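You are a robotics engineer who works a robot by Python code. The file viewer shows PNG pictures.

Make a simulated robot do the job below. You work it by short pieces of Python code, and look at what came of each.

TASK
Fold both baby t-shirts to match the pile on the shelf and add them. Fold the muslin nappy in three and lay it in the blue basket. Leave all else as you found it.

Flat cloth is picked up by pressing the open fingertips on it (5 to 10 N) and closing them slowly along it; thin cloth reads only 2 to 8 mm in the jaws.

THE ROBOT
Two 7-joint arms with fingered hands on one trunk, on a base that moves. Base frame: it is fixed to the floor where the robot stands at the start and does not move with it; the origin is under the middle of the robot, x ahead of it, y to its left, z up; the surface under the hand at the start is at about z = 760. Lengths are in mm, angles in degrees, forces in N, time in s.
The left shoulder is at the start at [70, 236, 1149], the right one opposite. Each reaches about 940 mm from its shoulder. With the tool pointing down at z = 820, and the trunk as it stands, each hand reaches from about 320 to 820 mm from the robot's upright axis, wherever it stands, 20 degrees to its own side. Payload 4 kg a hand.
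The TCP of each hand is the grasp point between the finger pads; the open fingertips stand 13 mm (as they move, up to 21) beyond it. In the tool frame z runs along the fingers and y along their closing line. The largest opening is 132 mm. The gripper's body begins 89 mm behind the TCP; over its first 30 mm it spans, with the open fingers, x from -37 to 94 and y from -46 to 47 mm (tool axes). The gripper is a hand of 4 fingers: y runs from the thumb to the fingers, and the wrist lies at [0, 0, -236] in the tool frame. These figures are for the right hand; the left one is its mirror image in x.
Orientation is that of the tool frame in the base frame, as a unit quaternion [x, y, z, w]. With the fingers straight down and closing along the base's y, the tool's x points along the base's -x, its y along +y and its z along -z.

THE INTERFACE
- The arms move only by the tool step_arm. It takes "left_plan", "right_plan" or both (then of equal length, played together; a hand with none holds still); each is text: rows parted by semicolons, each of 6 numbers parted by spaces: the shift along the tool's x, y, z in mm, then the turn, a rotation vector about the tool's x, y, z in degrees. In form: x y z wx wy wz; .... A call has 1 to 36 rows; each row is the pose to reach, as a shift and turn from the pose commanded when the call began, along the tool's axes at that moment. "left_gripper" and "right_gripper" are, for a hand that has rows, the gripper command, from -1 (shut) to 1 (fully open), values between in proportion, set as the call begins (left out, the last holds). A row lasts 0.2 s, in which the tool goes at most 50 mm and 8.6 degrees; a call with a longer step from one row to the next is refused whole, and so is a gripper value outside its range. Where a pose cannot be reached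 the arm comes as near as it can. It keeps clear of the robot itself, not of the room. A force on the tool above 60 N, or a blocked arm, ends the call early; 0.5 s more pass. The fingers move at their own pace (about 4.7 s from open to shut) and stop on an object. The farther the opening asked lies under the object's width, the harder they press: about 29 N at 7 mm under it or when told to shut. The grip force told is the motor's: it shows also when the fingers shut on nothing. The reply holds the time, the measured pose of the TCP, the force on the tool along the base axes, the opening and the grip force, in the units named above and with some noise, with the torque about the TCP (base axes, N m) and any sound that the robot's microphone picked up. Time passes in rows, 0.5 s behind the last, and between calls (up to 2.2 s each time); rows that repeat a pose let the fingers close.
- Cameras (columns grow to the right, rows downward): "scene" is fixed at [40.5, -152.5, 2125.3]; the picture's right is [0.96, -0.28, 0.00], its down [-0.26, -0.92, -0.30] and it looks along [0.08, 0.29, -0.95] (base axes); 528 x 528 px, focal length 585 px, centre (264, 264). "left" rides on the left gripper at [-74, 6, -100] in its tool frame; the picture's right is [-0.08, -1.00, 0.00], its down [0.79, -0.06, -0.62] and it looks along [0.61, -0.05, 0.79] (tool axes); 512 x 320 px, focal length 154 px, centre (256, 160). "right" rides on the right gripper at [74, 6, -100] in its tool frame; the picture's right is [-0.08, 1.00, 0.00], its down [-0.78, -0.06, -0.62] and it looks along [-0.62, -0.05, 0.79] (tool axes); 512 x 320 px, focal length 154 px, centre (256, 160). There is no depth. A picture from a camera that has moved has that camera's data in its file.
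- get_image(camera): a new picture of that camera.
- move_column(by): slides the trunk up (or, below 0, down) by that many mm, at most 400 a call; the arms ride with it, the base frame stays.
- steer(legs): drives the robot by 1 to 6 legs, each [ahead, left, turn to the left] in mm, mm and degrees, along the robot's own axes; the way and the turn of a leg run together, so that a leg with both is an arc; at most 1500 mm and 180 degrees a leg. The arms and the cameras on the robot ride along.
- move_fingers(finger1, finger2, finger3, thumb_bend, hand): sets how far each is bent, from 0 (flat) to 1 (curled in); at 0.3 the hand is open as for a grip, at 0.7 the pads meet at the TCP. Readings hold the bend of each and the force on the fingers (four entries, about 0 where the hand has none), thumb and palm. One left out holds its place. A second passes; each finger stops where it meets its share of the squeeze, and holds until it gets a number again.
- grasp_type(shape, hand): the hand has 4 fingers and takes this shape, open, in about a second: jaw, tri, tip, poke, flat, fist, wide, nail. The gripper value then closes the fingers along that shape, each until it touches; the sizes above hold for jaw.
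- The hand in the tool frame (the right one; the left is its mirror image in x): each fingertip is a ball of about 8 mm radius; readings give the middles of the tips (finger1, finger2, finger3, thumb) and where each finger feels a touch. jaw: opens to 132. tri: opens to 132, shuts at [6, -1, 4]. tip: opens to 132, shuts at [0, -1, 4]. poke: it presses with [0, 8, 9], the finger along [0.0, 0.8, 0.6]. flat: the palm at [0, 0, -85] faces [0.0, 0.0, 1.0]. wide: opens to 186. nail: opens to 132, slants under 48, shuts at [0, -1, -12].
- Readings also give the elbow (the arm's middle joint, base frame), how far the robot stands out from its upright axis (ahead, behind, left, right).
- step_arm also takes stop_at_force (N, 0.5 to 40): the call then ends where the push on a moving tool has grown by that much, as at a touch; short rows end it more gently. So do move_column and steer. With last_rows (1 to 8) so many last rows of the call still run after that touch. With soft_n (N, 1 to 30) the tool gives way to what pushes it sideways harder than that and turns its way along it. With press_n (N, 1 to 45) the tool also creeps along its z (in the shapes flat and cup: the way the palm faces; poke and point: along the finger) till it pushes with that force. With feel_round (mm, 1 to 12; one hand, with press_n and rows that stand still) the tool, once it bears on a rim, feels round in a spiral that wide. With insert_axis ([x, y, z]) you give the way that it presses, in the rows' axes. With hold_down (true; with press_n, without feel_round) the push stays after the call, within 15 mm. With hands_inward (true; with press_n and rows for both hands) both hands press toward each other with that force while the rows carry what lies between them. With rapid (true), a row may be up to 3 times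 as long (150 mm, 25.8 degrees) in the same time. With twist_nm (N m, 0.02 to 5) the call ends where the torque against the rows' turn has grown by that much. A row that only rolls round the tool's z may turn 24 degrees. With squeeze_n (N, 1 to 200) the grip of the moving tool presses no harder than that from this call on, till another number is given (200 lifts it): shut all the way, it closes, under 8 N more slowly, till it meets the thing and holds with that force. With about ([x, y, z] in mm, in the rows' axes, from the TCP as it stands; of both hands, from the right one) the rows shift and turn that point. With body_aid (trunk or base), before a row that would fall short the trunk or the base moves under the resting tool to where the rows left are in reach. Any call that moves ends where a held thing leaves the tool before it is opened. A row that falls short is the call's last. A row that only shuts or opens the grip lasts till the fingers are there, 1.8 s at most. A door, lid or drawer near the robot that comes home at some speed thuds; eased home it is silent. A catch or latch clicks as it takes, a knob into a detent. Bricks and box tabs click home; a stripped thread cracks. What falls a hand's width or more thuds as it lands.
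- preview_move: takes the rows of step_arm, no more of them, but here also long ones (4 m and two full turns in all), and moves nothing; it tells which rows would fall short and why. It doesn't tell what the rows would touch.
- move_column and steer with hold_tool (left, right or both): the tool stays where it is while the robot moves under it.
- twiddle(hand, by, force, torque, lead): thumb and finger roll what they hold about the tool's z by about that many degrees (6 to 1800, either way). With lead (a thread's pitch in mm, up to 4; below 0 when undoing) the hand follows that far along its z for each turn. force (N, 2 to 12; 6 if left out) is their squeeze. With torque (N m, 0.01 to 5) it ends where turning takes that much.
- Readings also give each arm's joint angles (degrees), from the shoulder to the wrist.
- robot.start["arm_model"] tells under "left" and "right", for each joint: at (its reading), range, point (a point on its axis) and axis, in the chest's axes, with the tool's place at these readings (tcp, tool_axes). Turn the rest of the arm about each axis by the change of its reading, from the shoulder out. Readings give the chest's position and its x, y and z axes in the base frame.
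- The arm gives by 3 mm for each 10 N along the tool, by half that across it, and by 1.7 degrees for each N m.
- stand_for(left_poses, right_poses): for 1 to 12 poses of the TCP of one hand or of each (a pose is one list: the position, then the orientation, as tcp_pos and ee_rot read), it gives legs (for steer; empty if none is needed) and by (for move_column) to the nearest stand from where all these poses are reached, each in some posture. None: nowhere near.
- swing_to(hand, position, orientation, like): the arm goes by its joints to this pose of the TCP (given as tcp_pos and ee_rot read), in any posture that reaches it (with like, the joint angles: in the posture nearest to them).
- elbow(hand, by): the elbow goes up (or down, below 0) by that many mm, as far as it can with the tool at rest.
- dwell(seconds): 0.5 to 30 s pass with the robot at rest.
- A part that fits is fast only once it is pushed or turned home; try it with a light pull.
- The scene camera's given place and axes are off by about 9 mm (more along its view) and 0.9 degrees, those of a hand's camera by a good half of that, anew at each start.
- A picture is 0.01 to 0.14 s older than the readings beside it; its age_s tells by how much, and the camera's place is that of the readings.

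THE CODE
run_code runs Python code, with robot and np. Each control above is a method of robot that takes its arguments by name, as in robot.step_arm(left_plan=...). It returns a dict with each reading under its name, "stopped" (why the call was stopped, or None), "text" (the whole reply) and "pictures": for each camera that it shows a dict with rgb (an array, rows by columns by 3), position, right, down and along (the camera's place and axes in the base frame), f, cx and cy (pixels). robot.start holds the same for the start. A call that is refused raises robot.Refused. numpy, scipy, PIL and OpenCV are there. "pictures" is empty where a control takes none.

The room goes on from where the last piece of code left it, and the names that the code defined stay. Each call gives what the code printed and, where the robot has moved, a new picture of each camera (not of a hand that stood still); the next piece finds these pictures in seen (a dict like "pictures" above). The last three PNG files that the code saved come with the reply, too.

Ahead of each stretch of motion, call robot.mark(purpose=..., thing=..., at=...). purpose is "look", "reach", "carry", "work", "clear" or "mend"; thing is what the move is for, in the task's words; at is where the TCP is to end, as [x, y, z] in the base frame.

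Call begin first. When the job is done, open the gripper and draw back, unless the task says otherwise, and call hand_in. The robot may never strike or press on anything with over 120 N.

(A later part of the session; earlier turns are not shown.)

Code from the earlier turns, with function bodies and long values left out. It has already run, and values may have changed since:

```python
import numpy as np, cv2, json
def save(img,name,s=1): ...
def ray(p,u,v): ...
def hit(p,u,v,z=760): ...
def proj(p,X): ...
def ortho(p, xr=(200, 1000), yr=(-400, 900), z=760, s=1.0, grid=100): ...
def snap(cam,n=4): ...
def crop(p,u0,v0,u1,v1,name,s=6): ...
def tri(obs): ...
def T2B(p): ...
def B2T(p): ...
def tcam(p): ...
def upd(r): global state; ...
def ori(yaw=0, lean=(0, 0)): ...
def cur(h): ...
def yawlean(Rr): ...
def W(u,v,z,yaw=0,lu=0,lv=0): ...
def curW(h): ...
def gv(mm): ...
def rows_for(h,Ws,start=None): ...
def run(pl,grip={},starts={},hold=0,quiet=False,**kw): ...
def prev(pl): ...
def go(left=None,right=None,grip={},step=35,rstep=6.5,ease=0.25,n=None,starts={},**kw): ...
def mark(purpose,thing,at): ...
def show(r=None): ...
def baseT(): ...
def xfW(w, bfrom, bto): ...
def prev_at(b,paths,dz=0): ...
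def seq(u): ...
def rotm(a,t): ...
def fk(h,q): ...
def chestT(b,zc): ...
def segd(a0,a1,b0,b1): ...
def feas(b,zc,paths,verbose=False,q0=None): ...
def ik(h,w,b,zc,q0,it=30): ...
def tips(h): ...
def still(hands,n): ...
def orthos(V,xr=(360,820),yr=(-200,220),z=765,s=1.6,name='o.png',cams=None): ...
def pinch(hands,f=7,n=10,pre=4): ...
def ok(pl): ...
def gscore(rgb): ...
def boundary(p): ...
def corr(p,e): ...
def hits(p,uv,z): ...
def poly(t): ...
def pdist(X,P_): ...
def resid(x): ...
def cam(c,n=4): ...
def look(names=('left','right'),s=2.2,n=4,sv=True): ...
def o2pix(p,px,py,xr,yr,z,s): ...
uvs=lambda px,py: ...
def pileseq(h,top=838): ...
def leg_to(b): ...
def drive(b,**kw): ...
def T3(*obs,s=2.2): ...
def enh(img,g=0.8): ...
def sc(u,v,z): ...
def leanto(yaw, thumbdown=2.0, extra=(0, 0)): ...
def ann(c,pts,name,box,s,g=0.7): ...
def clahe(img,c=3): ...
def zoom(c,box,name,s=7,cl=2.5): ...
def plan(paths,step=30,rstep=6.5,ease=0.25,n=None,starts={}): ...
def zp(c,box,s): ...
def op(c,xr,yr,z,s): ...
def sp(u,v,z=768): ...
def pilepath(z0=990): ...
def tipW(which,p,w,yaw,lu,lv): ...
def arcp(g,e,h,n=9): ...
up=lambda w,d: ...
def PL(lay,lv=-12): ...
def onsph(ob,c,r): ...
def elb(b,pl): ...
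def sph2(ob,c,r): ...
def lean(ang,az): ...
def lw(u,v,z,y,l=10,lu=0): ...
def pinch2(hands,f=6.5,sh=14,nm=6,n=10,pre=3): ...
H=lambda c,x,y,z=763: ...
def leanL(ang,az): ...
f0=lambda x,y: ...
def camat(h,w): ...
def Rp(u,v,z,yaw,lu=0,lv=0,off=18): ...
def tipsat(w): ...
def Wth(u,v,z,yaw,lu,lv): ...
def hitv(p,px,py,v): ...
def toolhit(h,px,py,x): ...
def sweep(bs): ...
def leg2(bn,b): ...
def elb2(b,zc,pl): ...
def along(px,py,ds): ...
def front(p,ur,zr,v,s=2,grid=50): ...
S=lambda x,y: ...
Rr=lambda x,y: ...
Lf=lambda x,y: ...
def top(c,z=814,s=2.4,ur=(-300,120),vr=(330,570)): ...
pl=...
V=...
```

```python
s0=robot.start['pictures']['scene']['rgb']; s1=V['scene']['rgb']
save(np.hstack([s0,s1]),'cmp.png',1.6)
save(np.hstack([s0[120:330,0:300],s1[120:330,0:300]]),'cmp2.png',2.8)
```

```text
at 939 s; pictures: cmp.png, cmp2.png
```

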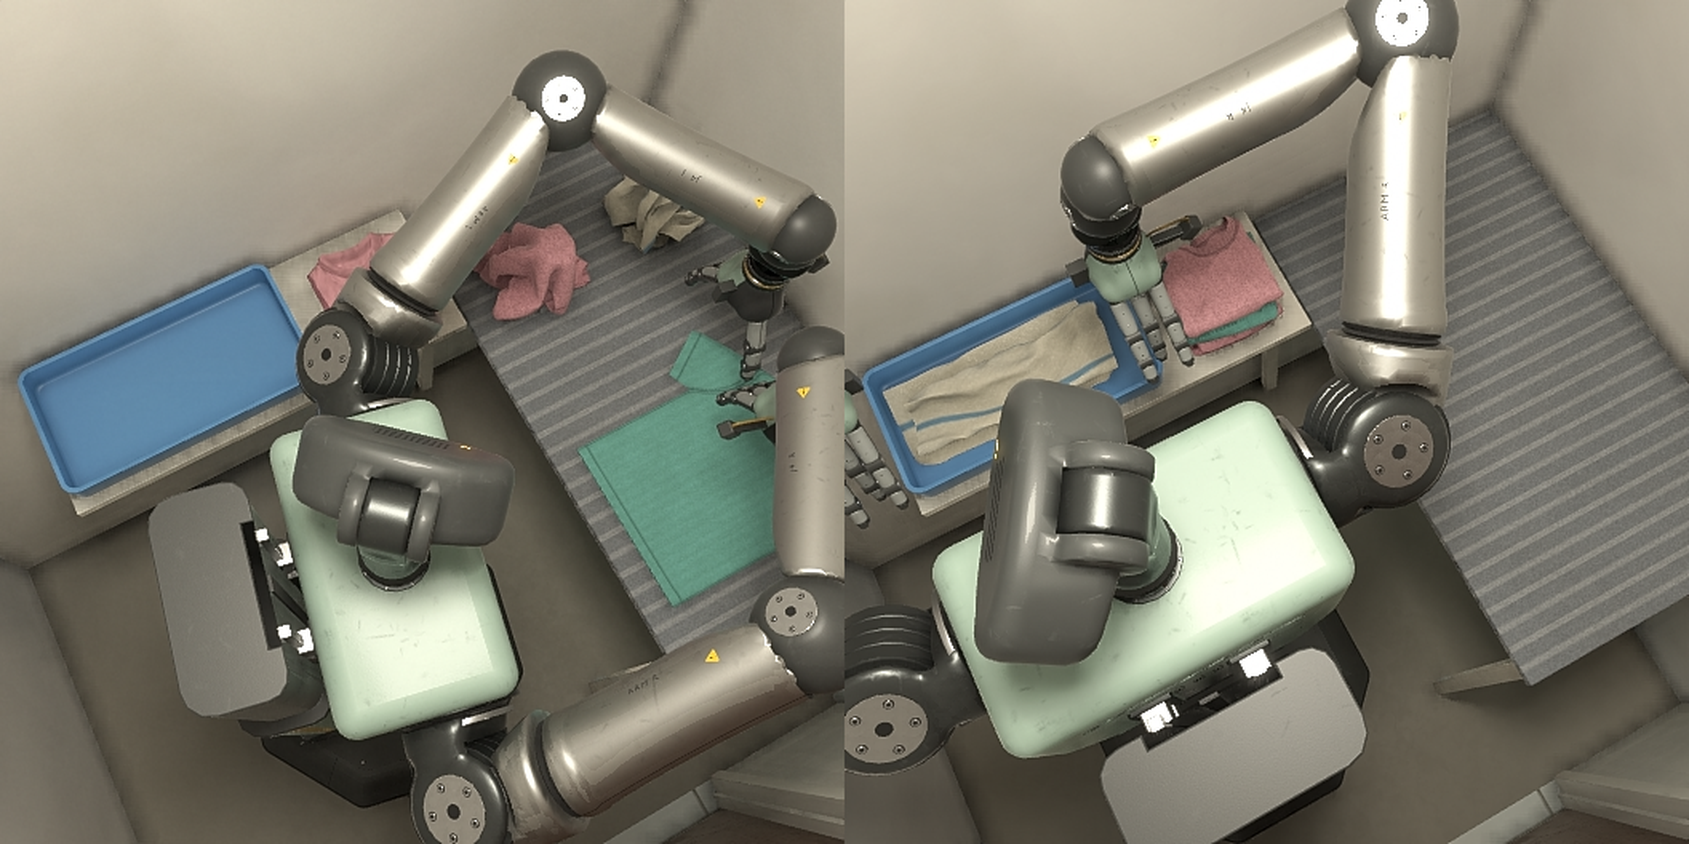

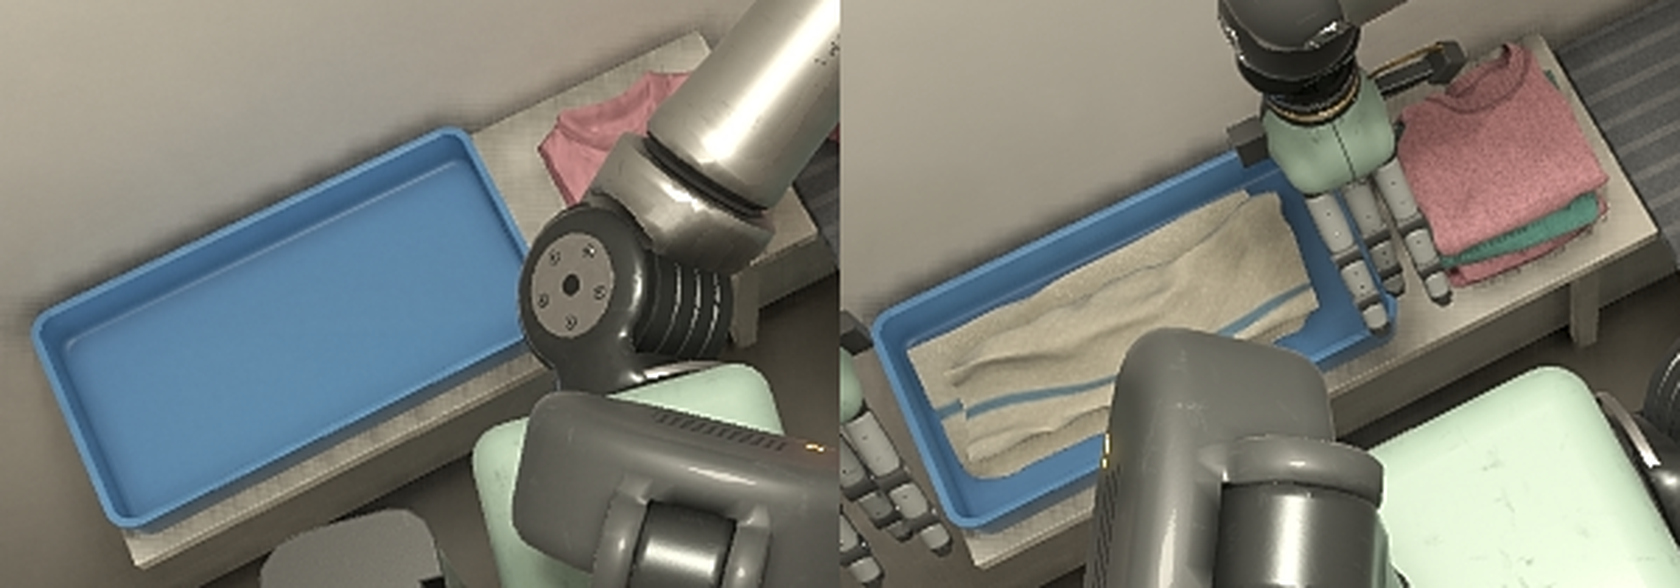

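Request:
hand_in()

```text
Handed in.
```

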